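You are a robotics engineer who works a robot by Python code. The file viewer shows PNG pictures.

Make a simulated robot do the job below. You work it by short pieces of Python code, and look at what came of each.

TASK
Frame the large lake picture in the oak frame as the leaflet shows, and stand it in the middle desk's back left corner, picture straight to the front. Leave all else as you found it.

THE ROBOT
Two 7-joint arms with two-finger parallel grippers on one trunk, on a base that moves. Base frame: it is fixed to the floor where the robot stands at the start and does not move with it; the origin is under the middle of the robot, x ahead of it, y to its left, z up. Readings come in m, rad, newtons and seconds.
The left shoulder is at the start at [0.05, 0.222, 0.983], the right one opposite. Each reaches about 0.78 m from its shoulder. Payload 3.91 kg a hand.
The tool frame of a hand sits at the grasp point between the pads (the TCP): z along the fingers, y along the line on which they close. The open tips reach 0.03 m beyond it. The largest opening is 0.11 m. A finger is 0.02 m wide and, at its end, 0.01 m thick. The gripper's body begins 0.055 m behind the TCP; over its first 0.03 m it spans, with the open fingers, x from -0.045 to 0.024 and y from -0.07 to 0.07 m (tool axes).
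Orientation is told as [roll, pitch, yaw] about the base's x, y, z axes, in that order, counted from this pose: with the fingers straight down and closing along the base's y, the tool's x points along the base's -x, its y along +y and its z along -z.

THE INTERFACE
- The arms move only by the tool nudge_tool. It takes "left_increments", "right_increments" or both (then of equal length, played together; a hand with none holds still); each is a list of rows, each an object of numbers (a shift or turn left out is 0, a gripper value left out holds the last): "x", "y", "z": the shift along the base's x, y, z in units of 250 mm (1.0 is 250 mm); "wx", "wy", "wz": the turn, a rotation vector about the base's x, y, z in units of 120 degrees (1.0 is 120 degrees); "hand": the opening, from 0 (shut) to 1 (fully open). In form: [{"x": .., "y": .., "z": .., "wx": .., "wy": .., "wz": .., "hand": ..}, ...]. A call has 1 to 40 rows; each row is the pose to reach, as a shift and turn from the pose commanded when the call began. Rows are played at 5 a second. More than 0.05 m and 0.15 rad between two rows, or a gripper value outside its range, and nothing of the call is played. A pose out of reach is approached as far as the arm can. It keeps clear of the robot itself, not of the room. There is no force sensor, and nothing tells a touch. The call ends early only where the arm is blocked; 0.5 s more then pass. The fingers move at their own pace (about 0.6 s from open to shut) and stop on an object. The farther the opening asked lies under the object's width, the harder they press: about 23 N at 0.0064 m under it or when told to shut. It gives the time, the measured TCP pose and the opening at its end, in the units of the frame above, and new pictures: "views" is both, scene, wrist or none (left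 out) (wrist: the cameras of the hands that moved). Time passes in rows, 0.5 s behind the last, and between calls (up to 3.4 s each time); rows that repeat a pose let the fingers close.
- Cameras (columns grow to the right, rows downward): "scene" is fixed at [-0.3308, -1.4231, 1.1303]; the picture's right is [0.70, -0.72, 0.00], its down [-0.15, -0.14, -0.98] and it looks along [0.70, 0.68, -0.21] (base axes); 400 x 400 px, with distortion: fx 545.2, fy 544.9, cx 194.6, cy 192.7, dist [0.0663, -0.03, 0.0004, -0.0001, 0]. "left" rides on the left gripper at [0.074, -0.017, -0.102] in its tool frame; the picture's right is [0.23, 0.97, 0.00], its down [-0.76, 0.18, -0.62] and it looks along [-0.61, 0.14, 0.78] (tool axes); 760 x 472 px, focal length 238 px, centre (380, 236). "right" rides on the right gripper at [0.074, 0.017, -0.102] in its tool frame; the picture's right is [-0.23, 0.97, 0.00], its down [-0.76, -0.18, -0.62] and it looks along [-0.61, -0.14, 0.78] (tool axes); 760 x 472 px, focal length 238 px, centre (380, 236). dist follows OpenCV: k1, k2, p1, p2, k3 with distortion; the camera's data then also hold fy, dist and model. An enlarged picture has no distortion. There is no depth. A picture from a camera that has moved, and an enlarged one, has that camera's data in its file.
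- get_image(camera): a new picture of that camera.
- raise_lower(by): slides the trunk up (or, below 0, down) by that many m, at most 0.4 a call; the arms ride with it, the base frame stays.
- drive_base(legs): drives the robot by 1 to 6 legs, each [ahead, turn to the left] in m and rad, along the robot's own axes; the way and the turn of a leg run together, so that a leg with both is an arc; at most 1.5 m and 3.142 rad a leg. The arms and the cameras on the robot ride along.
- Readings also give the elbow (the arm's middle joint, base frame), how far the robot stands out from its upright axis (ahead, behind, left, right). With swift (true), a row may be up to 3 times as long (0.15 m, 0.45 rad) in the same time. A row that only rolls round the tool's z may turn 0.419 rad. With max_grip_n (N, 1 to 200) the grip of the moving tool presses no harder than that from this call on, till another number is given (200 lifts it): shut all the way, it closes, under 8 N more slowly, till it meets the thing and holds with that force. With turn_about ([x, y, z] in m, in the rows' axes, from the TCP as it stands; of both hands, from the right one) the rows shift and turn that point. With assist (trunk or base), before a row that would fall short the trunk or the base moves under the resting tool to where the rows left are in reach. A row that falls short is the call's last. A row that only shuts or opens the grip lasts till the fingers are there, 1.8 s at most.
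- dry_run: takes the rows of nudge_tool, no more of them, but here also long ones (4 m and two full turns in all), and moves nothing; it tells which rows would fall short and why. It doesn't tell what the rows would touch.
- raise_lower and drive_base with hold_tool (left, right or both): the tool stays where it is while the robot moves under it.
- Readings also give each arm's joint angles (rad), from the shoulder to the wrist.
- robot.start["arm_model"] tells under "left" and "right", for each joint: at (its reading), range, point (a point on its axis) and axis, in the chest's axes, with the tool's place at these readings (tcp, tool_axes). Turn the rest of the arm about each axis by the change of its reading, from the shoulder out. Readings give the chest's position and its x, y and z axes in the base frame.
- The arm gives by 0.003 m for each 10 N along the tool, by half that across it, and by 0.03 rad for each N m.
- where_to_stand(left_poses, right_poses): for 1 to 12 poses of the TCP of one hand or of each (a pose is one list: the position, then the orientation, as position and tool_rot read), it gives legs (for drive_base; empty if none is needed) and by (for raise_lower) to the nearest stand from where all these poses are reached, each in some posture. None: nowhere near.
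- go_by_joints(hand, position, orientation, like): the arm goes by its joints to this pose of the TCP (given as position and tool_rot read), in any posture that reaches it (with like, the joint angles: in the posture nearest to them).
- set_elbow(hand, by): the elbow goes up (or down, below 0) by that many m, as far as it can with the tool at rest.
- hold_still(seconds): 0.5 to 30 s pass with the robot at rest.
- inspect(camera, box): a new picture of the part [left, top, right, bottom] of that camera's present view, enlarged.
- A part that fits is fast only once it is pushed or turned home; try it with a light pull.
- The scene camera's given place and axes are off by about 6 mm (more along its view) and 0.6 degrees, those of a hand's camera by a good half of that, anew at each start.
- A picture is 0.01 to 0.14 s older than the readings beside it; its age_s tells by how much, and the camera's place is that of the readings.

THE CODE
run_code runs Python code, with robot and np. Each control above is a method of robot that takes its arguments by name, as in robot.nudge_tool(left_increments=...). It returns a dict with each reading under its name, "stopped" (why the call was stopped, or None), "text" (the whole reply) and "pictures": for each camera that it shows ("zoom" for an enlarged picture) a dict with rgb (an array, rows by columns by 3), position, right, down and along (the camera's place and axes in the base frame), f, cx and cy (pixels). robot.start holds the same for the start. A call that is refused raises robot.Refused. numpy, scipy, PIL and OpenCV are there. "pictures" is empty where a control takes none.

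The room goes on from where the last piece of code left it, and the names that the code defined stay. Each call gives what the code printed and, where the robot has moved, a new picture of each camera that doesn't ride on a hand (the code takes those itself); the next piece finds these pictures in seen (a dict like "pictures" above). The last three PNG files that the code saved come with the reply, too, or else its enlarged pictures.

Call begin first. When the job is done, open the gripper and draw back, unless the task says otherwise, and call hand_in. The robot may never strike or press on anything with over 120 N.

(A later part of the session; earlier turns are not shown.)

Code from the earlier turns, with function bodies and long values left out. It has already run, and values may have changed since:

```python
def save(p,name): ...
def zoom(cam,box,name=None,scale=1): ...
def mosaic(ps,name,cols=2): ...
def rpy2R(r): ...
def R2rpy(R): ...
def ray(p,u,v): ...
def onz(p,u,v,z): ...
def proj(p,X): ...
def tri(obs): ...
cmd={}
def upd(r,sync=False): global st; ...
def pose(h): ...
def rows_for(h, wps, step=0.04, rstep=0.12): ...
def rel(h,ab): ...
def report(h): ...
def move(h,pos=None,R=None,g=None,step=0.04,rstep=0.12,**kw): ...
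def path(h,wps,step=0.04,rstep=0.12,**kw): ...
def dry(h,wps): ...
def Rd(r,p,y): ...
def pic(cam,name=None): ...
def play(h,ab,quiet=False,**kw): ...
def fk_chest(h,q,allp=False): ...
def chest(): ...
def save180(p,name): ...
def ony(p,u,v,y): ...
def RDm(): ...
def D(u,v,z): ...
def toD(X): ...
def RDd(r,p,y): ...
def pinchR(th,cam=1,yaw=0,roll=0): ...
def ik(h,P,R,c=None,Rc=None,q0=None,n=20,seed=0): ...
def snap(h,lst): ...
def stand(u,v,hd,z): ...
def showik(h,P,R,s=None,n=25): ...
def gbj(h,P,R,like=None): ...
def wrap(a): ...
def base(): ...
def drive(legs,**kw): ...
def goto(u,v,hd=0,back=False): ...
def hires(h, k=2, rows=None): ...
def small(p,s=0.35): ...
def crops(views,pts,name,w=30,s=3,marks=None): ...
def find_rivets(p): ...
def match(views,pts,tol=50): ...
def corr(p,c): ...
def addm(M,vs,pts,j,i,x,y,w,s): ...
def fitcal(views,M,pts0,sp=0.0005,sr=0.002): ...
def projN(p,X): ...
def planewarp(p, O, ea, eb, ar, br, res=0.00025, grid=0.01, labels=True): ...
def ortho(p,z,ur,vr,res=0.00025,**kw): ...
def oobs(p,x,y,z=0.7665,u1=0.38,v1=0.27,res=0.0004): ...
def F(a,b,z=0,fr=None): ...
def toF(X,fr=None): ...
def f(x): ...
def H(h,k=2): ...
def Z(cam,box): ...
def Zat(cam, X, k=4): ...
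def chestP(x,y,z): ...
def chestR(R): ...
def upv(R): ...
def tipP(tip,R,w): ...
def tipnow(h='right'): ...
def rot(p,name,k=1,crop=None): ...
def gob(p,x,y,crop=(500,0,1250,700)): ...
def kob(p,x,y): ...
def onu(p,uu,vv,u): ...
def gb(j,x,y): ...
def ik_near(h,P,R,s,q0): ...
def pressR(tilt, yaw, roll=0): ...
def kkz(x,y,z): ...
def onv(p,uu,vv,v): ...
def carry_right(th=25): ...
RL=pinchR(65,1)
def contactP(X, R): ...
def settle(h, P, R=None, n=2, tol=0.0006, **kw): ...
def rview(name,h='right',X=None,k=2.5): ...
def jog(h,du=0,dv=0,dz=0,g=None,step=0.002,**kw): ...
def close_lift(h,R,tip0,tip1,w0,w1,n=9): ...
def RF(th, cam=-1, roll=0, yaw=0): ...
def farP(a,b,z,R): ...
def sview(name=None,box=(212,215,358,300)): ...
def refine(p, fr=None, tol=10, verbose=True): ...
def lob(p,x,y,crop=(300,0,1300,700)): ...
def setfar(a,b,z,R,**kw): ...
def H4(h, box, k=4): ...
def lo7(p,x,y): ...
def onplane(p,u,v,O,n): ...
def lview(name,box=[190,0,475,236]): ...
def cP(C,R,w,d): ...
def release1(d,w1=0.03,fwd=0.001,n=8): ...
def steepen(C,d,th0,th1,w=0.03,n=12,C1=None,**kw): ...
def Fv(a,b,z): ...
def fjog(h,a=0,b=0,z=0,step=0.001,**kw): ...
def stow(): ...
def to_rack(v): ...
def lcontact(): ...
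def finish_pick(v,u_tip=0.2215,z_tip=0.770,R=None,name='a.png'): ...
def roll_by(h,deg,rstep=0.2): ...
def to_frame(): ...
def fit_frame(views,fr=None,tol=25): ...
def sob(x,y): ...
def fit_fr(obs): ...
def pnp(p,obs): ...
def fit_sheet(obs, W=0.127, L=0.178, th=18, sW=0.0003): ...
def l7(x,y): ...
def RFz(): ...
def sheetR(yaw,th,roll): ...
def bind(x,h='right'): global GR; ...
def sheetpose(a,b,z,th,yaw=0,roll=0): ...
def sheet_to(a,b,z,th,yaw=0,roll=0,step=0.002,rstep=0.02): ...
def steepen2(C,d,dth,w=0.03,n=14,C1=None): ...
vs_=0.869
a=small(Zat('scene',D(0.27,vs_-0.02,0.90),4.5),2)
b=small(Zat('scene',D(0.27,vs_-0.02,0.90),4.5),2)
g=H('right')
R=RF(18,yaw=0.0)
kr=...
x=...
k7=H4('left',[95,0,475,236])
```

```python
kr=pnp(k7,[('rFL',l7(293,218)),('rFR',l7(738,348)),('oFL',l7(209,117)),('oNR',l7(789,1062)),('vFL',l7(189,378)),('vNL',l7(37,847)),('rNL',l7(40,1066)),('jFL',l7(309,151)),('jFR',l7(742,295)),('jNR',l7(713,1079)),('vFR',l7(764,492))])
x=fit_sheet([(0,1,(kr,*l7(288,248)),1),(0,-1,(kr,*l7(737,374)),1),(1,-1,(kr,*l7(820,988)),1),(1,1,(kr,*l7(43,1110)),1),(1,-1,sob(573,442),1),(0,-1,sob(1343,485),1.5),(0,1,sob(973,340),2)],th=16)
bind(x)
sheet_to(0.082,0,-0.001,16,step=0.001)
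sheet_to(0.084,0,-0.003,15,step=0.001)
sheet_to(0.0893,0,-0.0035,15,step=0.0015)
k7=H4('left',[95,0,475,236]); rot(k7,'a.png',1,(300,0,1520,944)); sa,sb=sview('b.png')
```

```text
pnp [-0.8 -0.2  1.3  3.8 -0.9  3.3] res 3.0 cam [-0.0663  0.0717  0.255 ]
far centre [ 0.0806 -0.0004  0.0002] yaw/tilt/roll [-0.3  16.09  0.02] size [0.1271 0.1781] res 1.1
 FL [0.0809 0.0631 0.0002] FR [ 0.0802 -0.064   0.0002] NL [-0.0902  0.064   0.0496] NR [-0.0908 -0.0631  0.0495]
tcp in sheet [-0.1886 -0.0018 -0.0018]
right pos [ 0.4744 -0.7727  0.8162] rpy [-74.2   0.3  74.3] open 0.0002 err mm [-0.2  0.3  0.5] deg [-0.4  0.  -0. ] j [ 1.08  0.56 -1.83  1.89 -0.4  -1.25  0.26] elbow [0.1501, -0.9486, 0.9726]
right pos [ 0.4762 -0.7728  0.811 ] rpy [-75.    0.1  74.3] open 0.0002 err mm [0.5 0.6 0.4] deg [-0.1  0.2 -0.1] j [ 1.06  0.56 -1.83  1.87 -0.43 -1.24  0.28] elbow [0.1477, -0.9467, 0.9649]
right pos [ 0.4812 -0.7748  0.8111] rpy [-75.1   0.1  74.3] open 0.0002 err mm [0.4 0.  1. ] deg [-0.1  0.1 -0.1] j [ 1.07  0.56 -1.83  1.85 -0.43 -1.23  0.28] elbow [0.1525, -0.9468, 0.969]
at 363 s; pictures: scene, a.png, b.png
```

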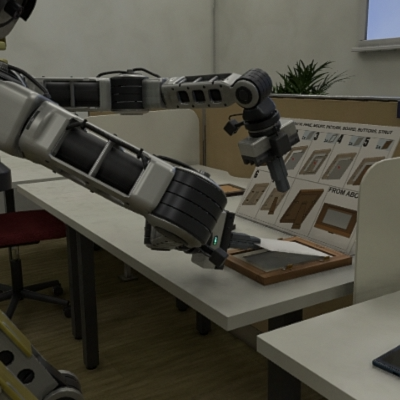

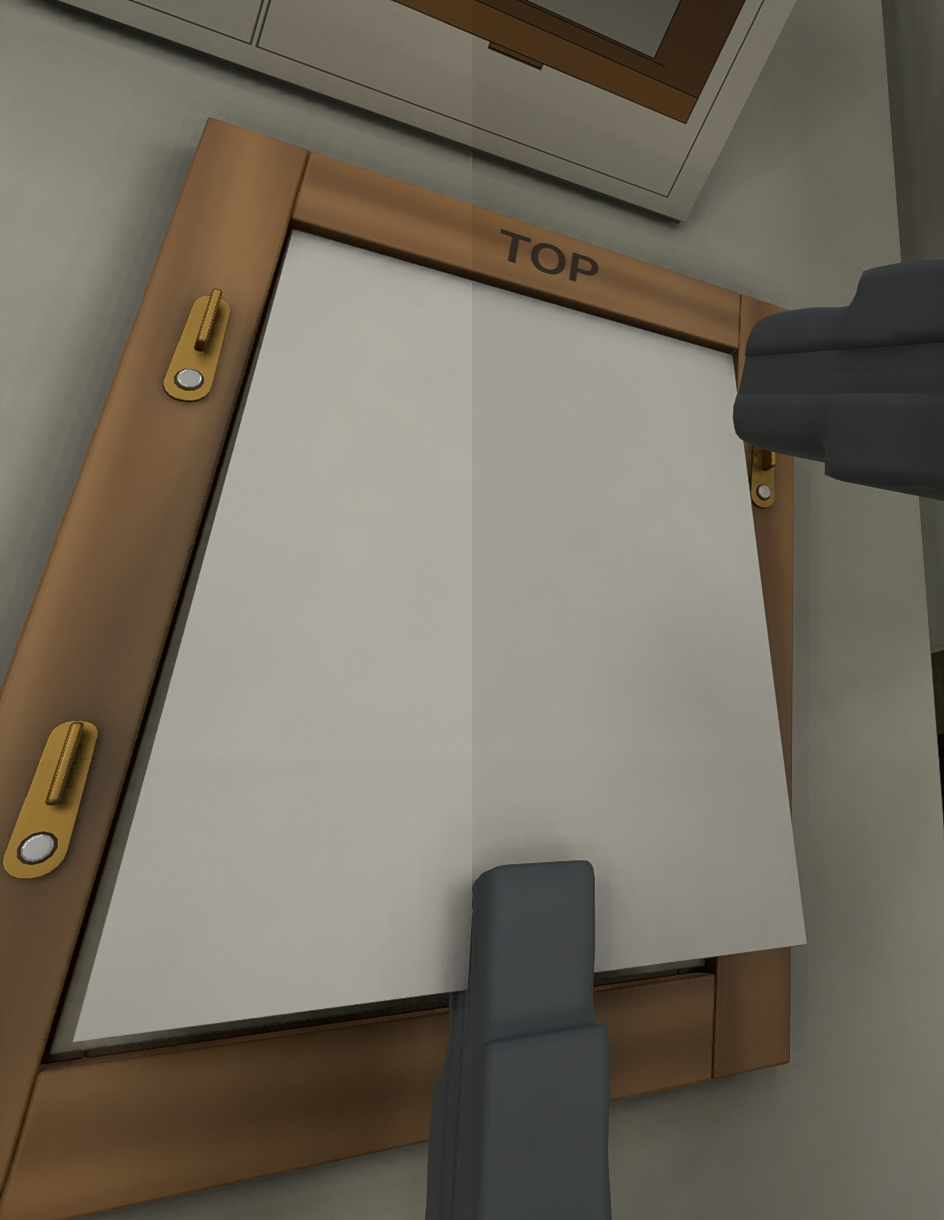

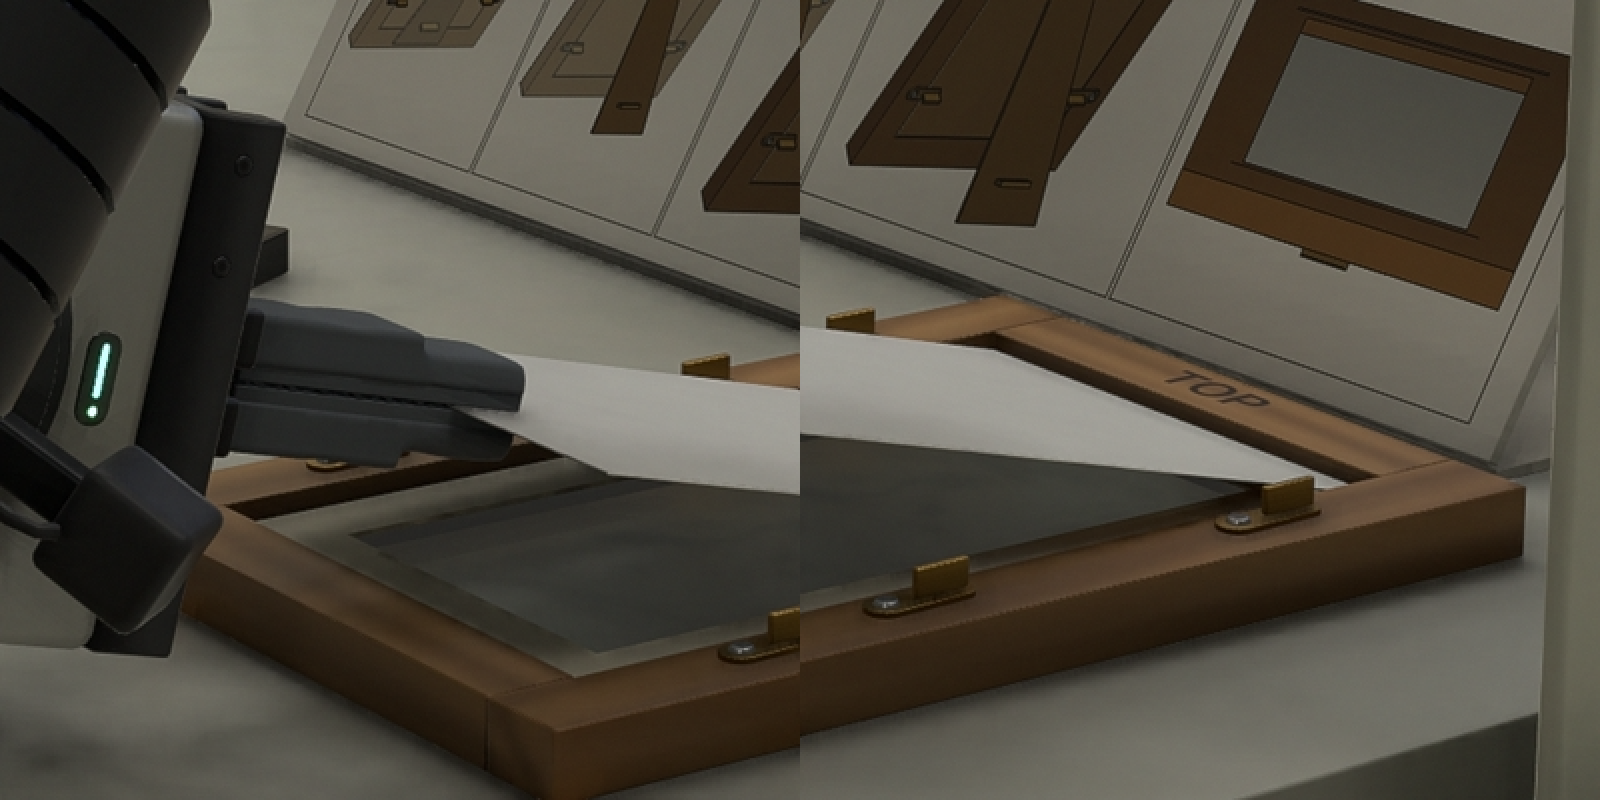

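```python
kr=pnp(k7,[('rFL',l7(293,218)),('rFR',l7(738,348)),('oFL',l7(209,117)),('oNR',l7(789,1062)),('vFL',l7(189,378)),('vNL',l7(37,847)),('rNL',l7(40,1066)),('jFL',l7(309,151)),('jFR',l7(742,295)),('jNR',l7(713,1079)),('vFR',l7(764,492))])
x=fit_sheet([(0,1,(kr,*l7(293,229)),1),(0,-1,(kr,*l7(733,354)),1),(1,-1,(kr,*l7(806,943)),1),(1,1,(kr,*l7(73,1042)),1),(1,-1,sob(609,475),1),(0,1,sob(996,350),2)],th=15)
move('left',D(0.285,0.25,0.93),pinchR(68,1))
d_=0.0194
C=release1(d_,fwd=0.0005)
nb=x[1]-np.sin(x[3])*0.172; print('near b',nb)
steepen2(C,d_,50,C1=C+Fv(-0.002,-np.clip(nb,-.001,.001),0))
print(toF(tipnow())); sa,sb=sview('a.png')
fjog('right',a=-0.004,z=-0.0015,step=0.0008)
fjog('right',a=-0.009,step=0.001)
sa,sb=sview('b.png')
```

```text
pnp [-0.8 -0.2  1.3  3.8 -0.9  3.3] res 3.0 cam [-0.0663  0.0717  0.255 ]
far centre [ 0.0893 -0.0005 -0.0036] yaw/tilt/roll [ 0.18 14.67 -0.08] size [0.1271 0.1781] res 0.6
 FL [ 0.0891  0.0631 -0.0037] FR [ 0.0895 -0.0641 -0.0035] NL [-0.0832  0.0625  0.0414] NR [-0.0827 -0.0646  0.0416]
left pos [ 0.6322 -0.7273  0.9311] rpy [  22.    -0.3 -105. ] open 0.0001 err mm [ 3.8 -1.2  1.1] deg [-0.3  0.1 -0.2] j [ 1.55  0.1  -1.49  0.96  1.18 -1.43 -0.52] elbow [0.4663, -0.4347, 1.095]
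right pos [ 0.4811 -0.7748  0.811 ] rpy [-75.    0.1  74.3] open 0.0302 err mm [-0.2  0.2  0.9] deg [-0.1  0.2 -0.1] j [ 1.07  0.56 -1.83  1.85 -0.43 -1.23  0.28] elbow [0.1525, -0.9468, 0.969]
C [-0.0865 -0.0017  0.0263]
near b -0.0010489841229504794
right pos [ 0.494  -0.7774  0.81  ] rpy [-25.2   0.   74.4] open 0.0302 err mm [-0.5  0.3  1.2] deg [-0.2 -0.   0.2] j [ 1.38  0.45 -1.71  1.63  0.97 -1.16 -0.4 ] elbow [0.201, -0.9383, 1.0456]
[-0.0808 -0.0006  0.0099]
right pos [ 0.4911 -0.7776  0.8072] rpy [-24.9  -0.1  74.3] open 0.0302 err mm [ 0.4 -1.  -0.1] deg [-0.1  0.2  0.1] j [ 1.38  0.46 -1.71  1.64  0.97 -1.16 -0.4 ] elbow [0.1986, -0.9385, 1.0435]
right pos [ 0.4815 -0.775   0.8074] rpy [-25.   -0.2  74.4] open 0.0302 err mm [-0.5 -0.9  0.1] deg [-0.   0.1  0.2] j [ 1.37  0.48 -1.71  1.68  0.96 -1.17 -0.37] elbow [0.194, -0.94, 1.0443]
at 373 s; pictures: scene, a.png, b.png
```

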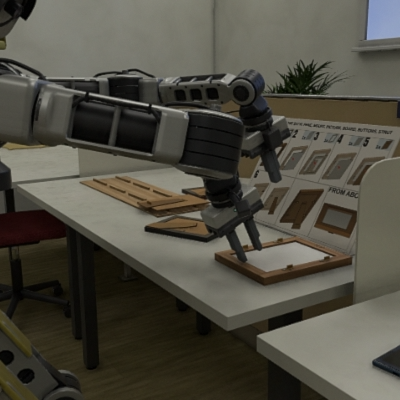

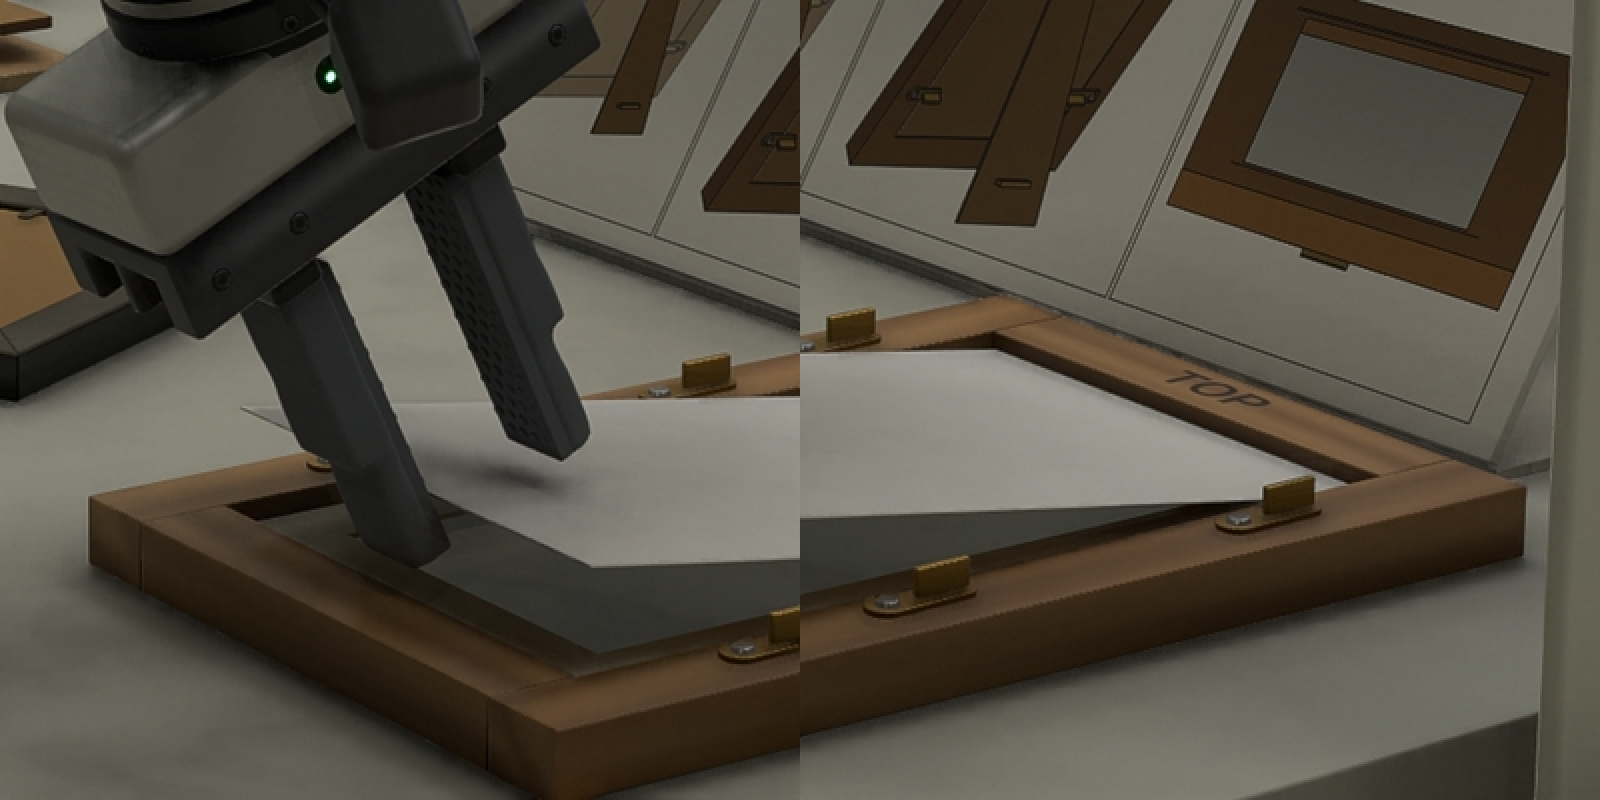

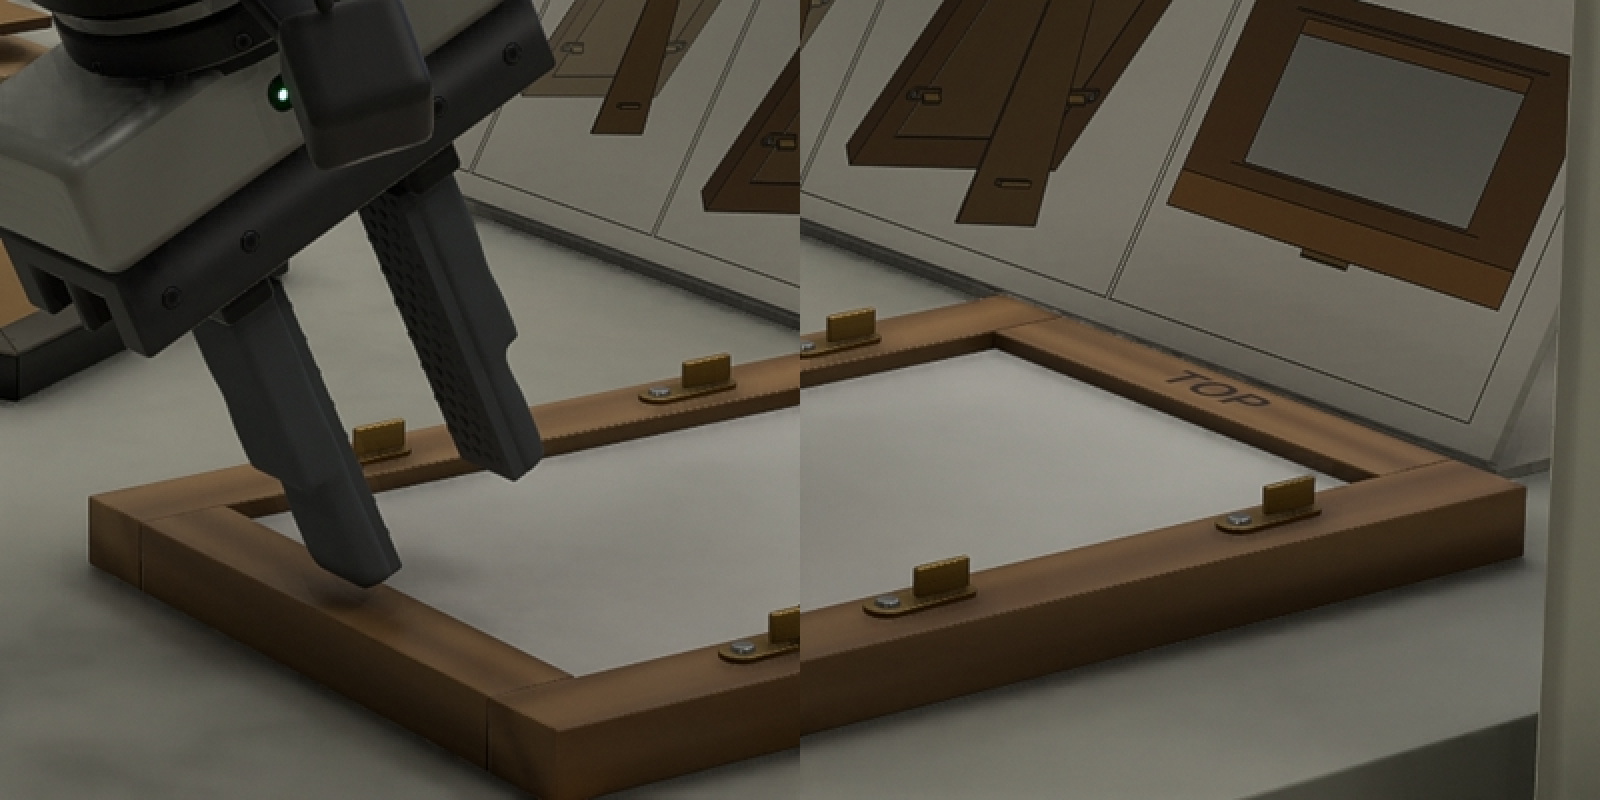

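```python
fjog('right',z=0.012,step=0.005,quiet=True)
move('right',D(0.11,0.17,0.90),pinchR(45,-1),g=0.05)
move('left',D(0.25,0.17,0.93),pinchR(68,1))
k9=H4('left',[95,0,475,236]); rot(k9,'a.png',1,(200,0,1520,944))
move('left',D(0.22,0.30,1.03),pinchR(60,1)); move('right',D(0.10,0.13,0.98),pinchR(25,-1))
vs_=0.712
stow(); to_rack(vs_)
path('right',[(D(0.12,vs_-0.10,0.98),pinchR(25,-1),0.05),(D(0.14,vs_,0.89),pinchR(30,-1),0.05)])
g4=H('right')
path('left',[(D(0.22,vs_+0.06,1.02),pinchR(60,1),0.0),(contactP(D(0.29,vs_-0.03,0.91),RL),RL,0.0)])
k3=H4('left',[95,0,475,236])
mosaic([ortho(k,0.7675,(0.17,0.43),(vs_-0.095,vs_+0.095),0.0003) for k in (g4,k3)],'b.png',2)
rot(g4,'c.png',-1,(500,0,1300,700))
```

```text
right pos [ 0.4376 -0.7621  0.9006] rpy [-45.    0.   75.3] open 0.0503 err mm [-1.2 -3.4  0.6] deg [0.  0.  0.1] j [ 1.46  0.63 -1.7   2.16  0.6  -1.34 -0.07] elbow [0.1607, -0.9762, 1.0701]
left pos [ 0.5772 -0.7952  0.9314] rpy [  22.1   -0.1 -104.7] open 0.0001 err mm [ 3.1 -0.7  1.4] deg [-0.1 -0.1  0.1] j [ 1.54 -0.14 -1.48  0.79  1.14 -1.45 -0.44] elbow [0.4297, -0.4986, 1.0948]
left pos [ 0.5785 -0.6625  1.0303] rpy [  30.    -0.2 -105. ] open 0.0001 err mm [ 0.2 -1.3  0.3] deg [-0.2  0.1 -0.2] j [ 1.7   0.39 -1.44  1.57  1.18 -1.62 -0.26] elbow [0.4881, -0.3522, 1.1418]
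right pos [ 0.4198 -0.7954  0.9805] rpy [-65.1   0.   75.3] open 0.0503 err mm [ 0.9 -0.5  0.5] deg [-0.  -0.1  0.1] j [ 1.49  0.84 -1.69  2.38  0.27 -1.35 -0.01] elbow [0.1028, -1.0006, 1.0867]
left pos [ 0.5423 -0.4414  1.1057] rpy [  35.2   -0.1 -115.4] open 0.0001 err mm [-1.3  1.  -0.9] deg [-0.1 -0.2 -0.1] j [ 1.8   1.17 -1.22  2.19  1.45 -1.65 -0.59] elbow [0.4198, -0.1313, 1.143]
right pos [ 0.3736 -0.8946  1.056 ] rpy [-80.3  -0.1  64.7] open 0.0503 err mm [-0.9 -1.  -0.2] deg [-0.1 -0.3  0.1] j [ 1.53  1.2  -1.6   2.5   0.1  -1.3  -0.01] elbow [0.0026, -1.0188, 1.1011]
base u,v,hd -0.296 0.76 -14.6 odo [0.1962, -0.0821, -0.509] chest [0.197, -0.0841, 1.1399] t 391.7
right pos [ 0.606  -0.2438  0.8875] rpy [-59.8   0.2  75.2] open 0.0503 err mm [-0.2 -1.4 -2.5] deg [-0.2  0.2  0. ] j [ 1.29  0.19 -1.77  1.97  0.17 -1.52  0.1 ] elbow [0.3574, -0.4704, 1.0197]
left pos [ 0.7405 -0.3063  0.9418] rpy [  25.1    0.  -104.6] open 0.0001 err mm [0.4 2.5 0.4] deg [-0.  -0.1  0.2] j [ 1.54  0.29 -1.51  1.32  1.11 -1.49 -0.28] elbow [0.6346, 0.0001, 1.1047]
at 398 s; pictures: scene, a.png, b.png, c.png
```

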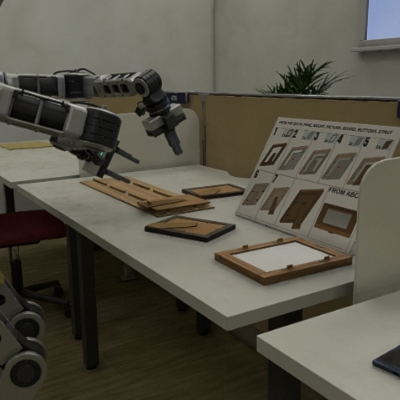

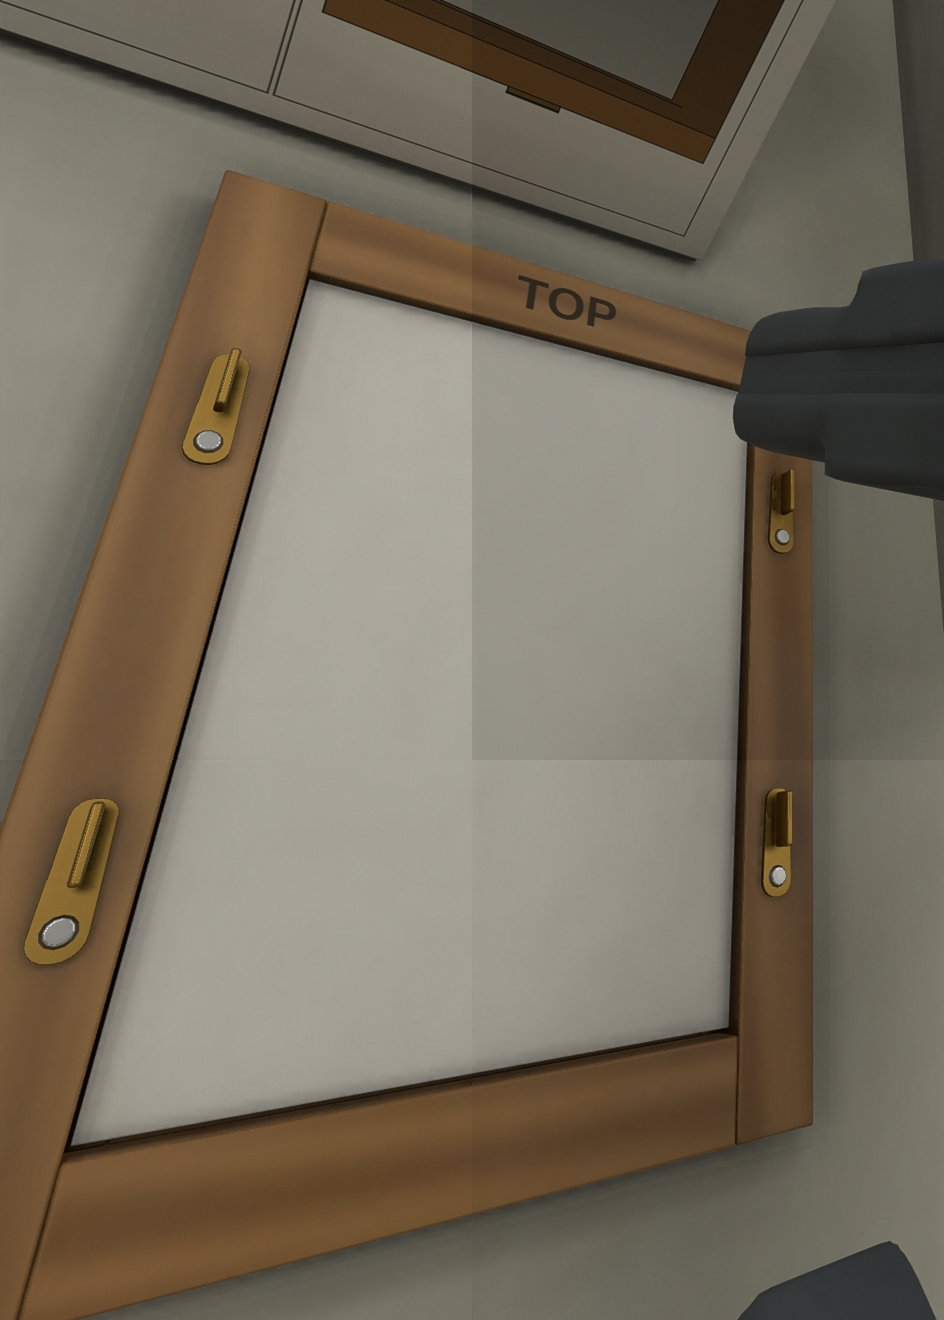

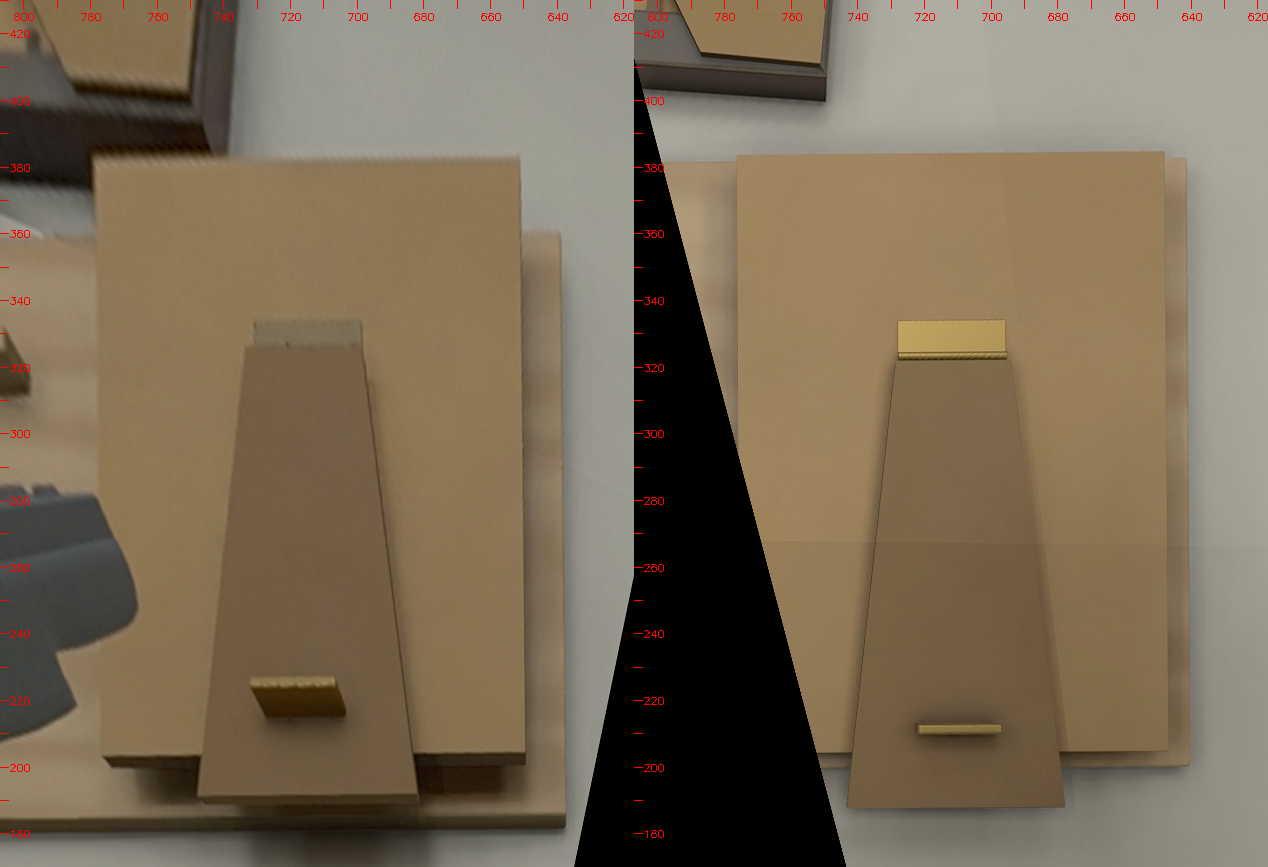

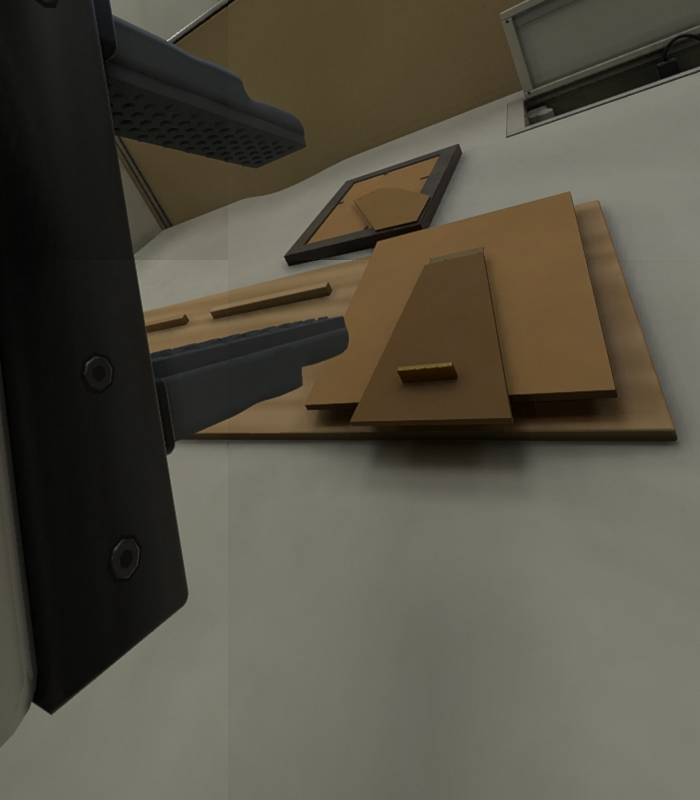

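```python
vs_=0.7125; vf=0.6868; R=pinchR(18,-1)
move('right',tipP(D(0.155,vf,0.79),R,0.05),R,step=0.025)
move('left',contactP(D(0.369,vs_-0.005,0.81),RL),RL,step=0.025)
move('left',contactP(D(0.369,vs_-0.005,0.773),RL),RL,step=0.01); print(lcontact())
s0=small(Zat('scene',D(0.27,vs_,0.79),4.5),2)
jog('left',dz=-0.007,step=0.0015); print(lcontact())
s1=small(Zat('scene',D(0.27,vs_,0.79),4.5),2); mosaic([s0,s1],'a.png')
```

```text
right pos [ 0.5941 -0.2665  0.8222] rpy [-71.8   0.   75.3] open 0.0503 err mm [-0.1 -1.2 -0.8] deg [0.1 0.2 0.1] j [ 1.13  0.24 -1.97  1.87 -0.28 -1.47  0.29] elbow [0.3321, -0.4734, 0.9811]
left pos [ 0.8227 -0.3035  0.8424] rpy [  25.    -0.1 -104.6] open 0.0001 err mm [-0.3  0.8  1. ] deg [-0.1 -0.   0.2] j [ 1.37  0.19 -1.53  0.85  1.05 -1.2  -0.55] elbow [0.6205, -0.0264, 1.0546]
left pos [ 0.8237 -0.303   0.8054] rpy [  25.    -0.1 -104.6] open 0.0001 err mm [0.7 1.3 1. ] deg [-0.1 -0.   0.2] j [ 1.31  0.16 -1.53  0.78  1.02 -1.12 -0.56] elbow [0.6092, -0.0329, 1.0345]
[0.3694 0.7089 0.774 ]
left pos [ 0.8242 -0.3038  0.7985] rpy [  25.1    0.1 -104.7] open 0.0001 err mm [1.2 0.5 1.1] deg [ 0.  -0.1  0.1] j [ 1.3   0.14 -1.53  0.75  1.01 -1.11 -0.57] elbow [0.6067, -0.0368, 1.0321]
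[0.3701 0.7083 0.7671]
at 403 s; pictures: scene, a.png
```

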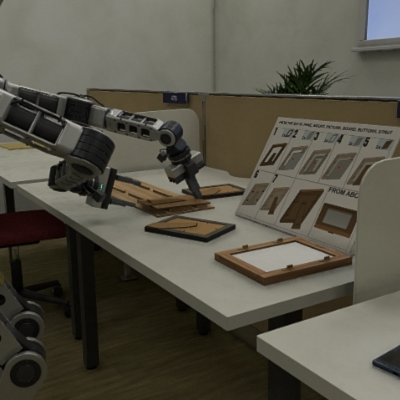

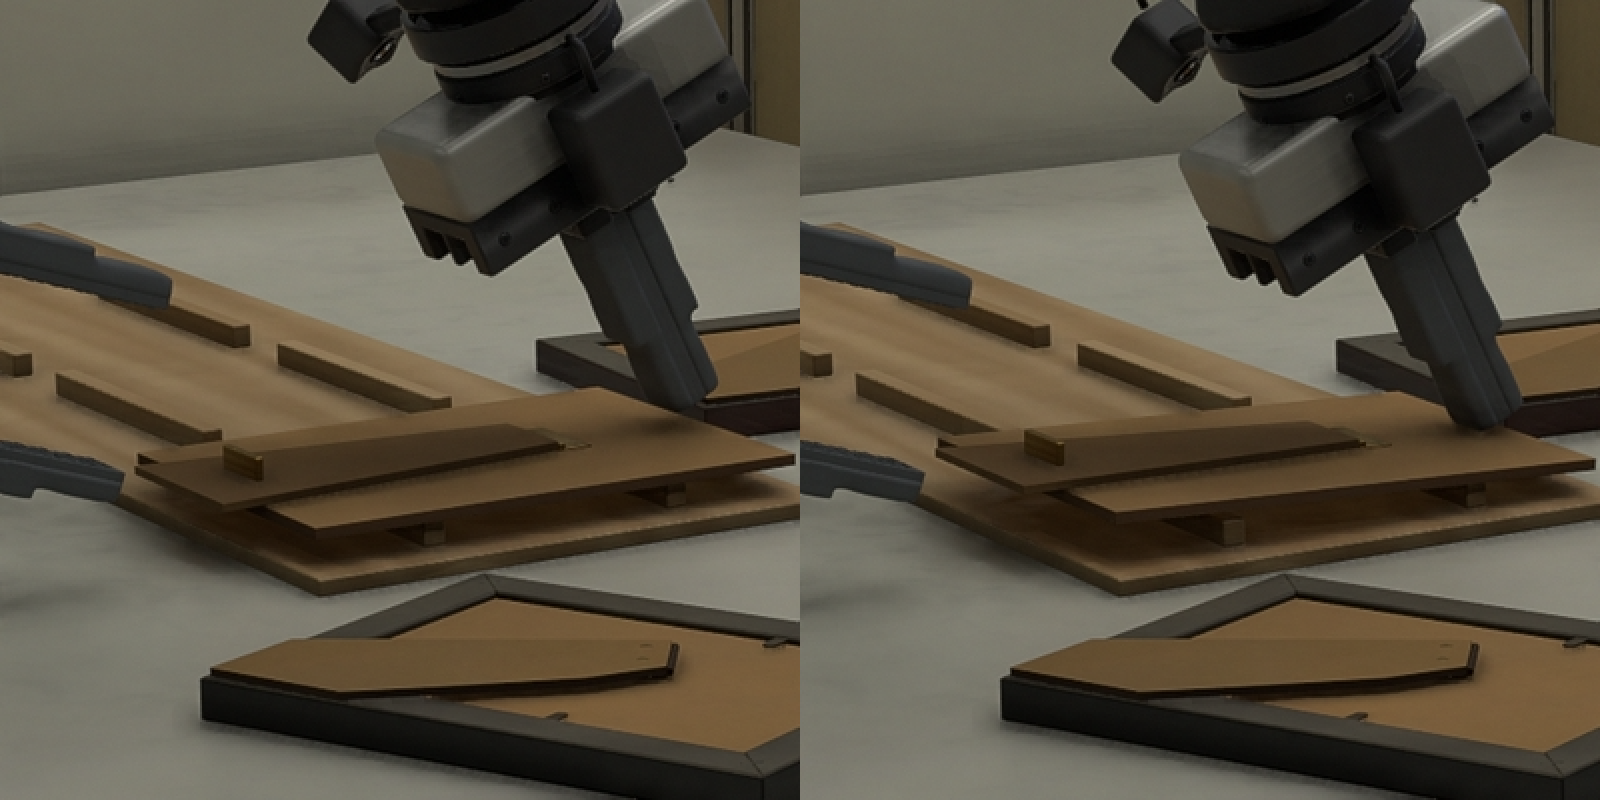

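```python
jog('left',dz=-0.0033,step=0.001); print(lcontact())
move('right',tipP(D(0.183,vf,0.7705),R,0.05),R,step=0.01); print(toD(tipnow()))
s1=small(Zat('scene',D(0.27,vs_,0.79),4.5),2); save(s1,'a.png')
z=rview('b.png','right',D(0.20,vf,0.785),3)
```

```text
left pos [ 0.8234 -0.3031  0.7955] rpy [  25.1    0.1 -104.7] open 0.0001 err mm [0.4 1.2 1.4] deg [ 0.  -0.1  0.1] j [ 1.29  0.14 -1.54  0.74  1.01 -1.1  -0.57] elbow [0.6062, -0.0372, 1.0295]
[0.3691 0.7088 0.7641]
right pos [ 0.623  -0.2727  0.8017] rpy [-71.9   0.   75.3] open 0.0503 err mm [ 1.7 -0.3 -1.8] deg [0.  0.1 0.1] j [ 1.13  0.2  -1.98  1.73 -0.28 -1.37  0.33] elbow [0.3405, -0.4703, 0.9771]
[0.1847 0.687  0.7685]
at 405 s; pictures: scene, a.png, b.png
```

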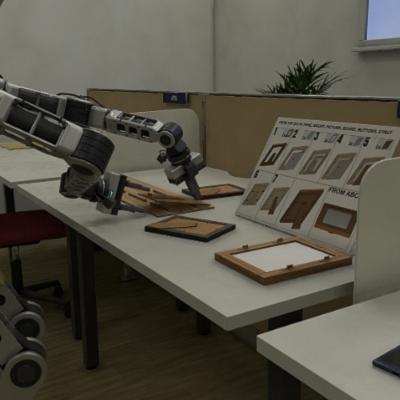

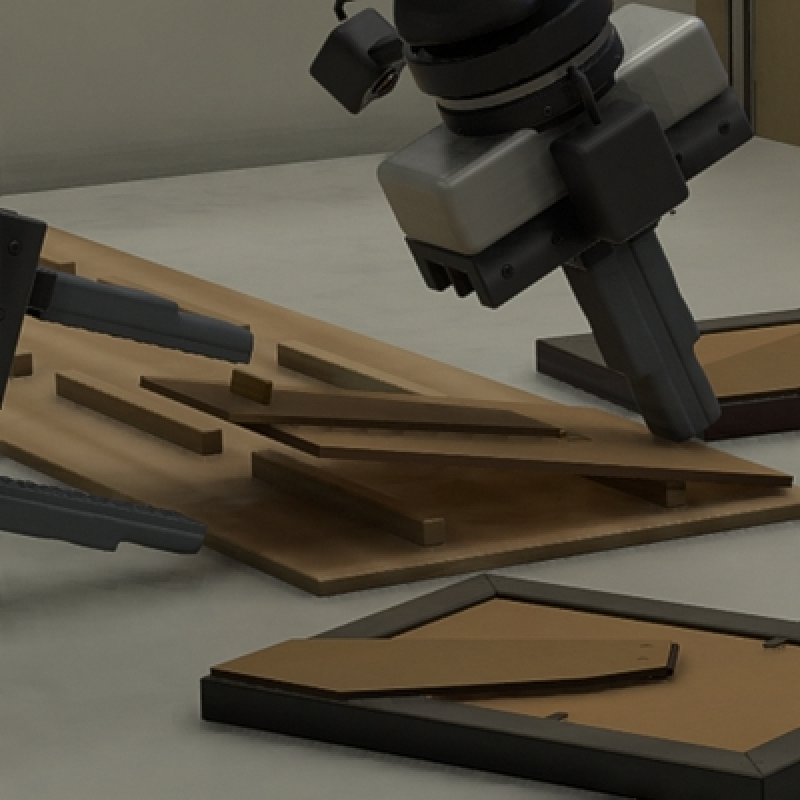

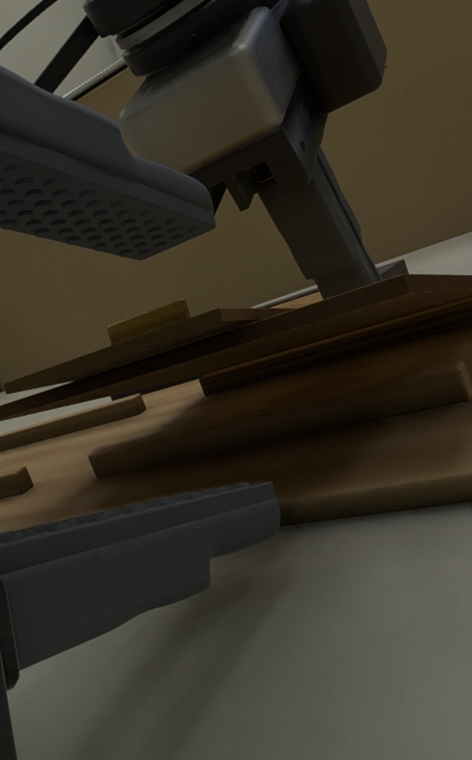

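```python
move('right',tipP(D(0.2255,vf,0.7745),R,0.05),R,step=0.006); print(toD(tipnow()))
jog('right',dz=0.004,quiet=True)
jog('left',dz=0.006,step=0.0012,quiet=True); jog('left',dz=0.07,step=0.025,quiet=True)
move('left',contactP(D(0.31,vs_-0.085,0.90),RL),RL)
tip0=cmd['right'][0]+0.03*R[:,2]-0.025*upv(R); print(toD(tip0))
close_lift('right',R,tip0,tip0+RDm()@np.array([0.004,0,0.020]),0.05,0.022,n=7)
save(small(Zat('scene',D(0.27,vs_,0.79),4.5),2),'a.png')
z=Zat('left',D(0.22,vs_-0.01,0.81),3); rot(z,'b.png',1); print(toD(z['position']))
```

```text
right pos [ 0.6626 -0.283   0.8068] rpy [-71.9   0.   75.3] open 0.0503 err mm [ 0.3  0.3 -0.7] deg [0.  0.1 0.1] j [ 1.16  0.16 -1.95  1.59 -0.23 -1.25  0.33] elbow [0.3495, -0.463, 0.9827]
[0.2256 0.6872 0.7736]
left pos [ 0.7467 -0.3659  0.9301] rpy [  25.1   -0.1 -104.5] open 0.0001 err mm [ 1.2  0.7 -1.3] deg [-0.1 -0.1  0.3] j [ 1.54  0.06 -1.55  0.97  1.13 -1.41 -0.37] elbow [0.6049, -0.0654, 1.1]
[0.2255 0.6868 0.7785]
right pos [ 0.6623 -0.284   0.8165] rpy [-71.8   0.   75.3] open 0.022 err mm [ 0.3 -0.8 -1.7] deg [0.1 0.2 0.1] j [ 1.19  0.17 -1.94  1.62 -0.21 -1.26  0.31] elbow [0.3516, -0.4657, 0.9904]
[0.2475 0.704  1.0199]
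at 413 s; pictures: scene, a.png, b.png
```

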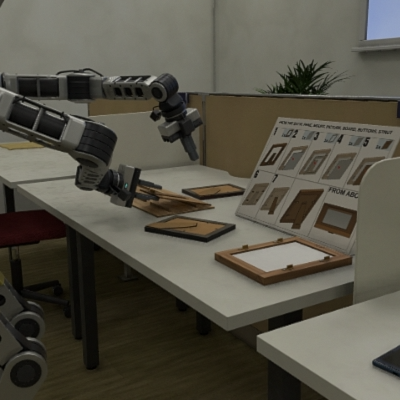

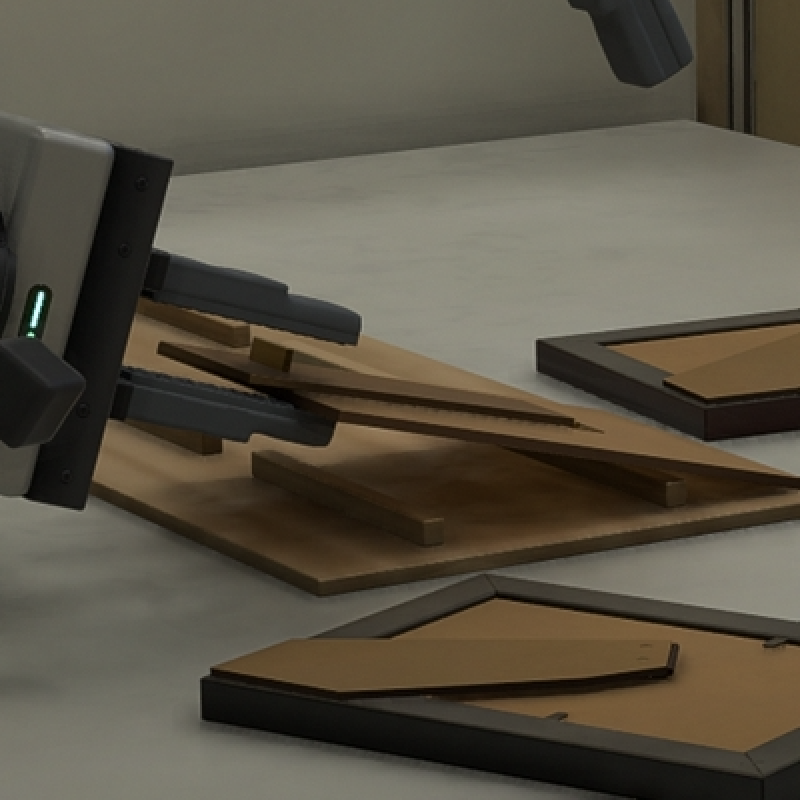

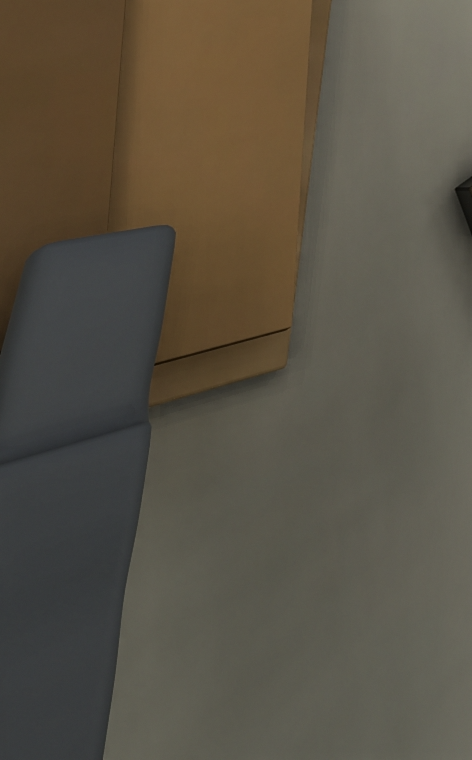

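```python
tip0=cmd['right'][0]+0.03*R[:,2]-0.011*upv(R)
close_lift('right',R,tip0,tip0+RDm()@np.array([0.002,0,0.007]),0.022,0.011,n=3)
play('right',[(cmd['right'][0],R,0.0)]*2)
a=small(Zat('scene',D(0.27,vs_,0.79),4.5),2)
path('left',[(D(0.30,vs_+0.05,1.00),RL,0.0),(D(0.22,vs_+0.24,1.08),pinchR(60,1),0.0)])
jog('right',dz=0.04,step=0.008)
b=small(Zat('scene',D(0.27,vs_,0.81),4.5),2); mosaic([a,b],'a.png')
g=H('right'); rot(g,'b.png',-1,(400,0,1200,700))
```

```text
right pos [ 0.6637 -0.2855  0.8191] rpy [-71.8   0.1  75.3] open 0.0112 err mm [ 1.4 -2.2 -0.9] deg [-0.1  0.2  0.1] j [ 1.19  0.17 -1.94  1.62 -0.2  -1.26  0.3 ] elbow [0.3521, -0.465, 0.9926]
right pos [ 0.6637 -0.2855  0.8191] rpy [-71.6   0.1  75.3] open 0.0069 err mm [ 1.4 -2.2 -0.9] deg [-0.   0.4  0.1] j [ 1.19  0.17 -1.94  1.62 -0.2  -1.26  0.3 ] elbow [0.3521, -0.465, 0.9926]
left pos [ 0.744  -0.0294  1.0795] rpy [  29.9   -0.2 -104.7] open 0.0001 err mm [-1.   0.9 -0.5] deg [-0.2  0.1  0.1] j [ 1.78  1.18 -1.32  2.01  1.37 -1.69 -0.54] elbow [0.5902, 0.2565, 1.1378]
right pos [ 0.6619 -0.2844  0.8577] rpy [-72.    0.2  75.2] open 0.0069 err mm [-0.4 -1.1 -2.3] deg [-0.2  0.1  0. ] j [ 1.26  0.21 -1.88  1.74 -0.13 -1.3   0.23] elbow [0.3509, -0.4773, 1.0101]
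at 419 s; pictures: scene, a.png, b.png
```

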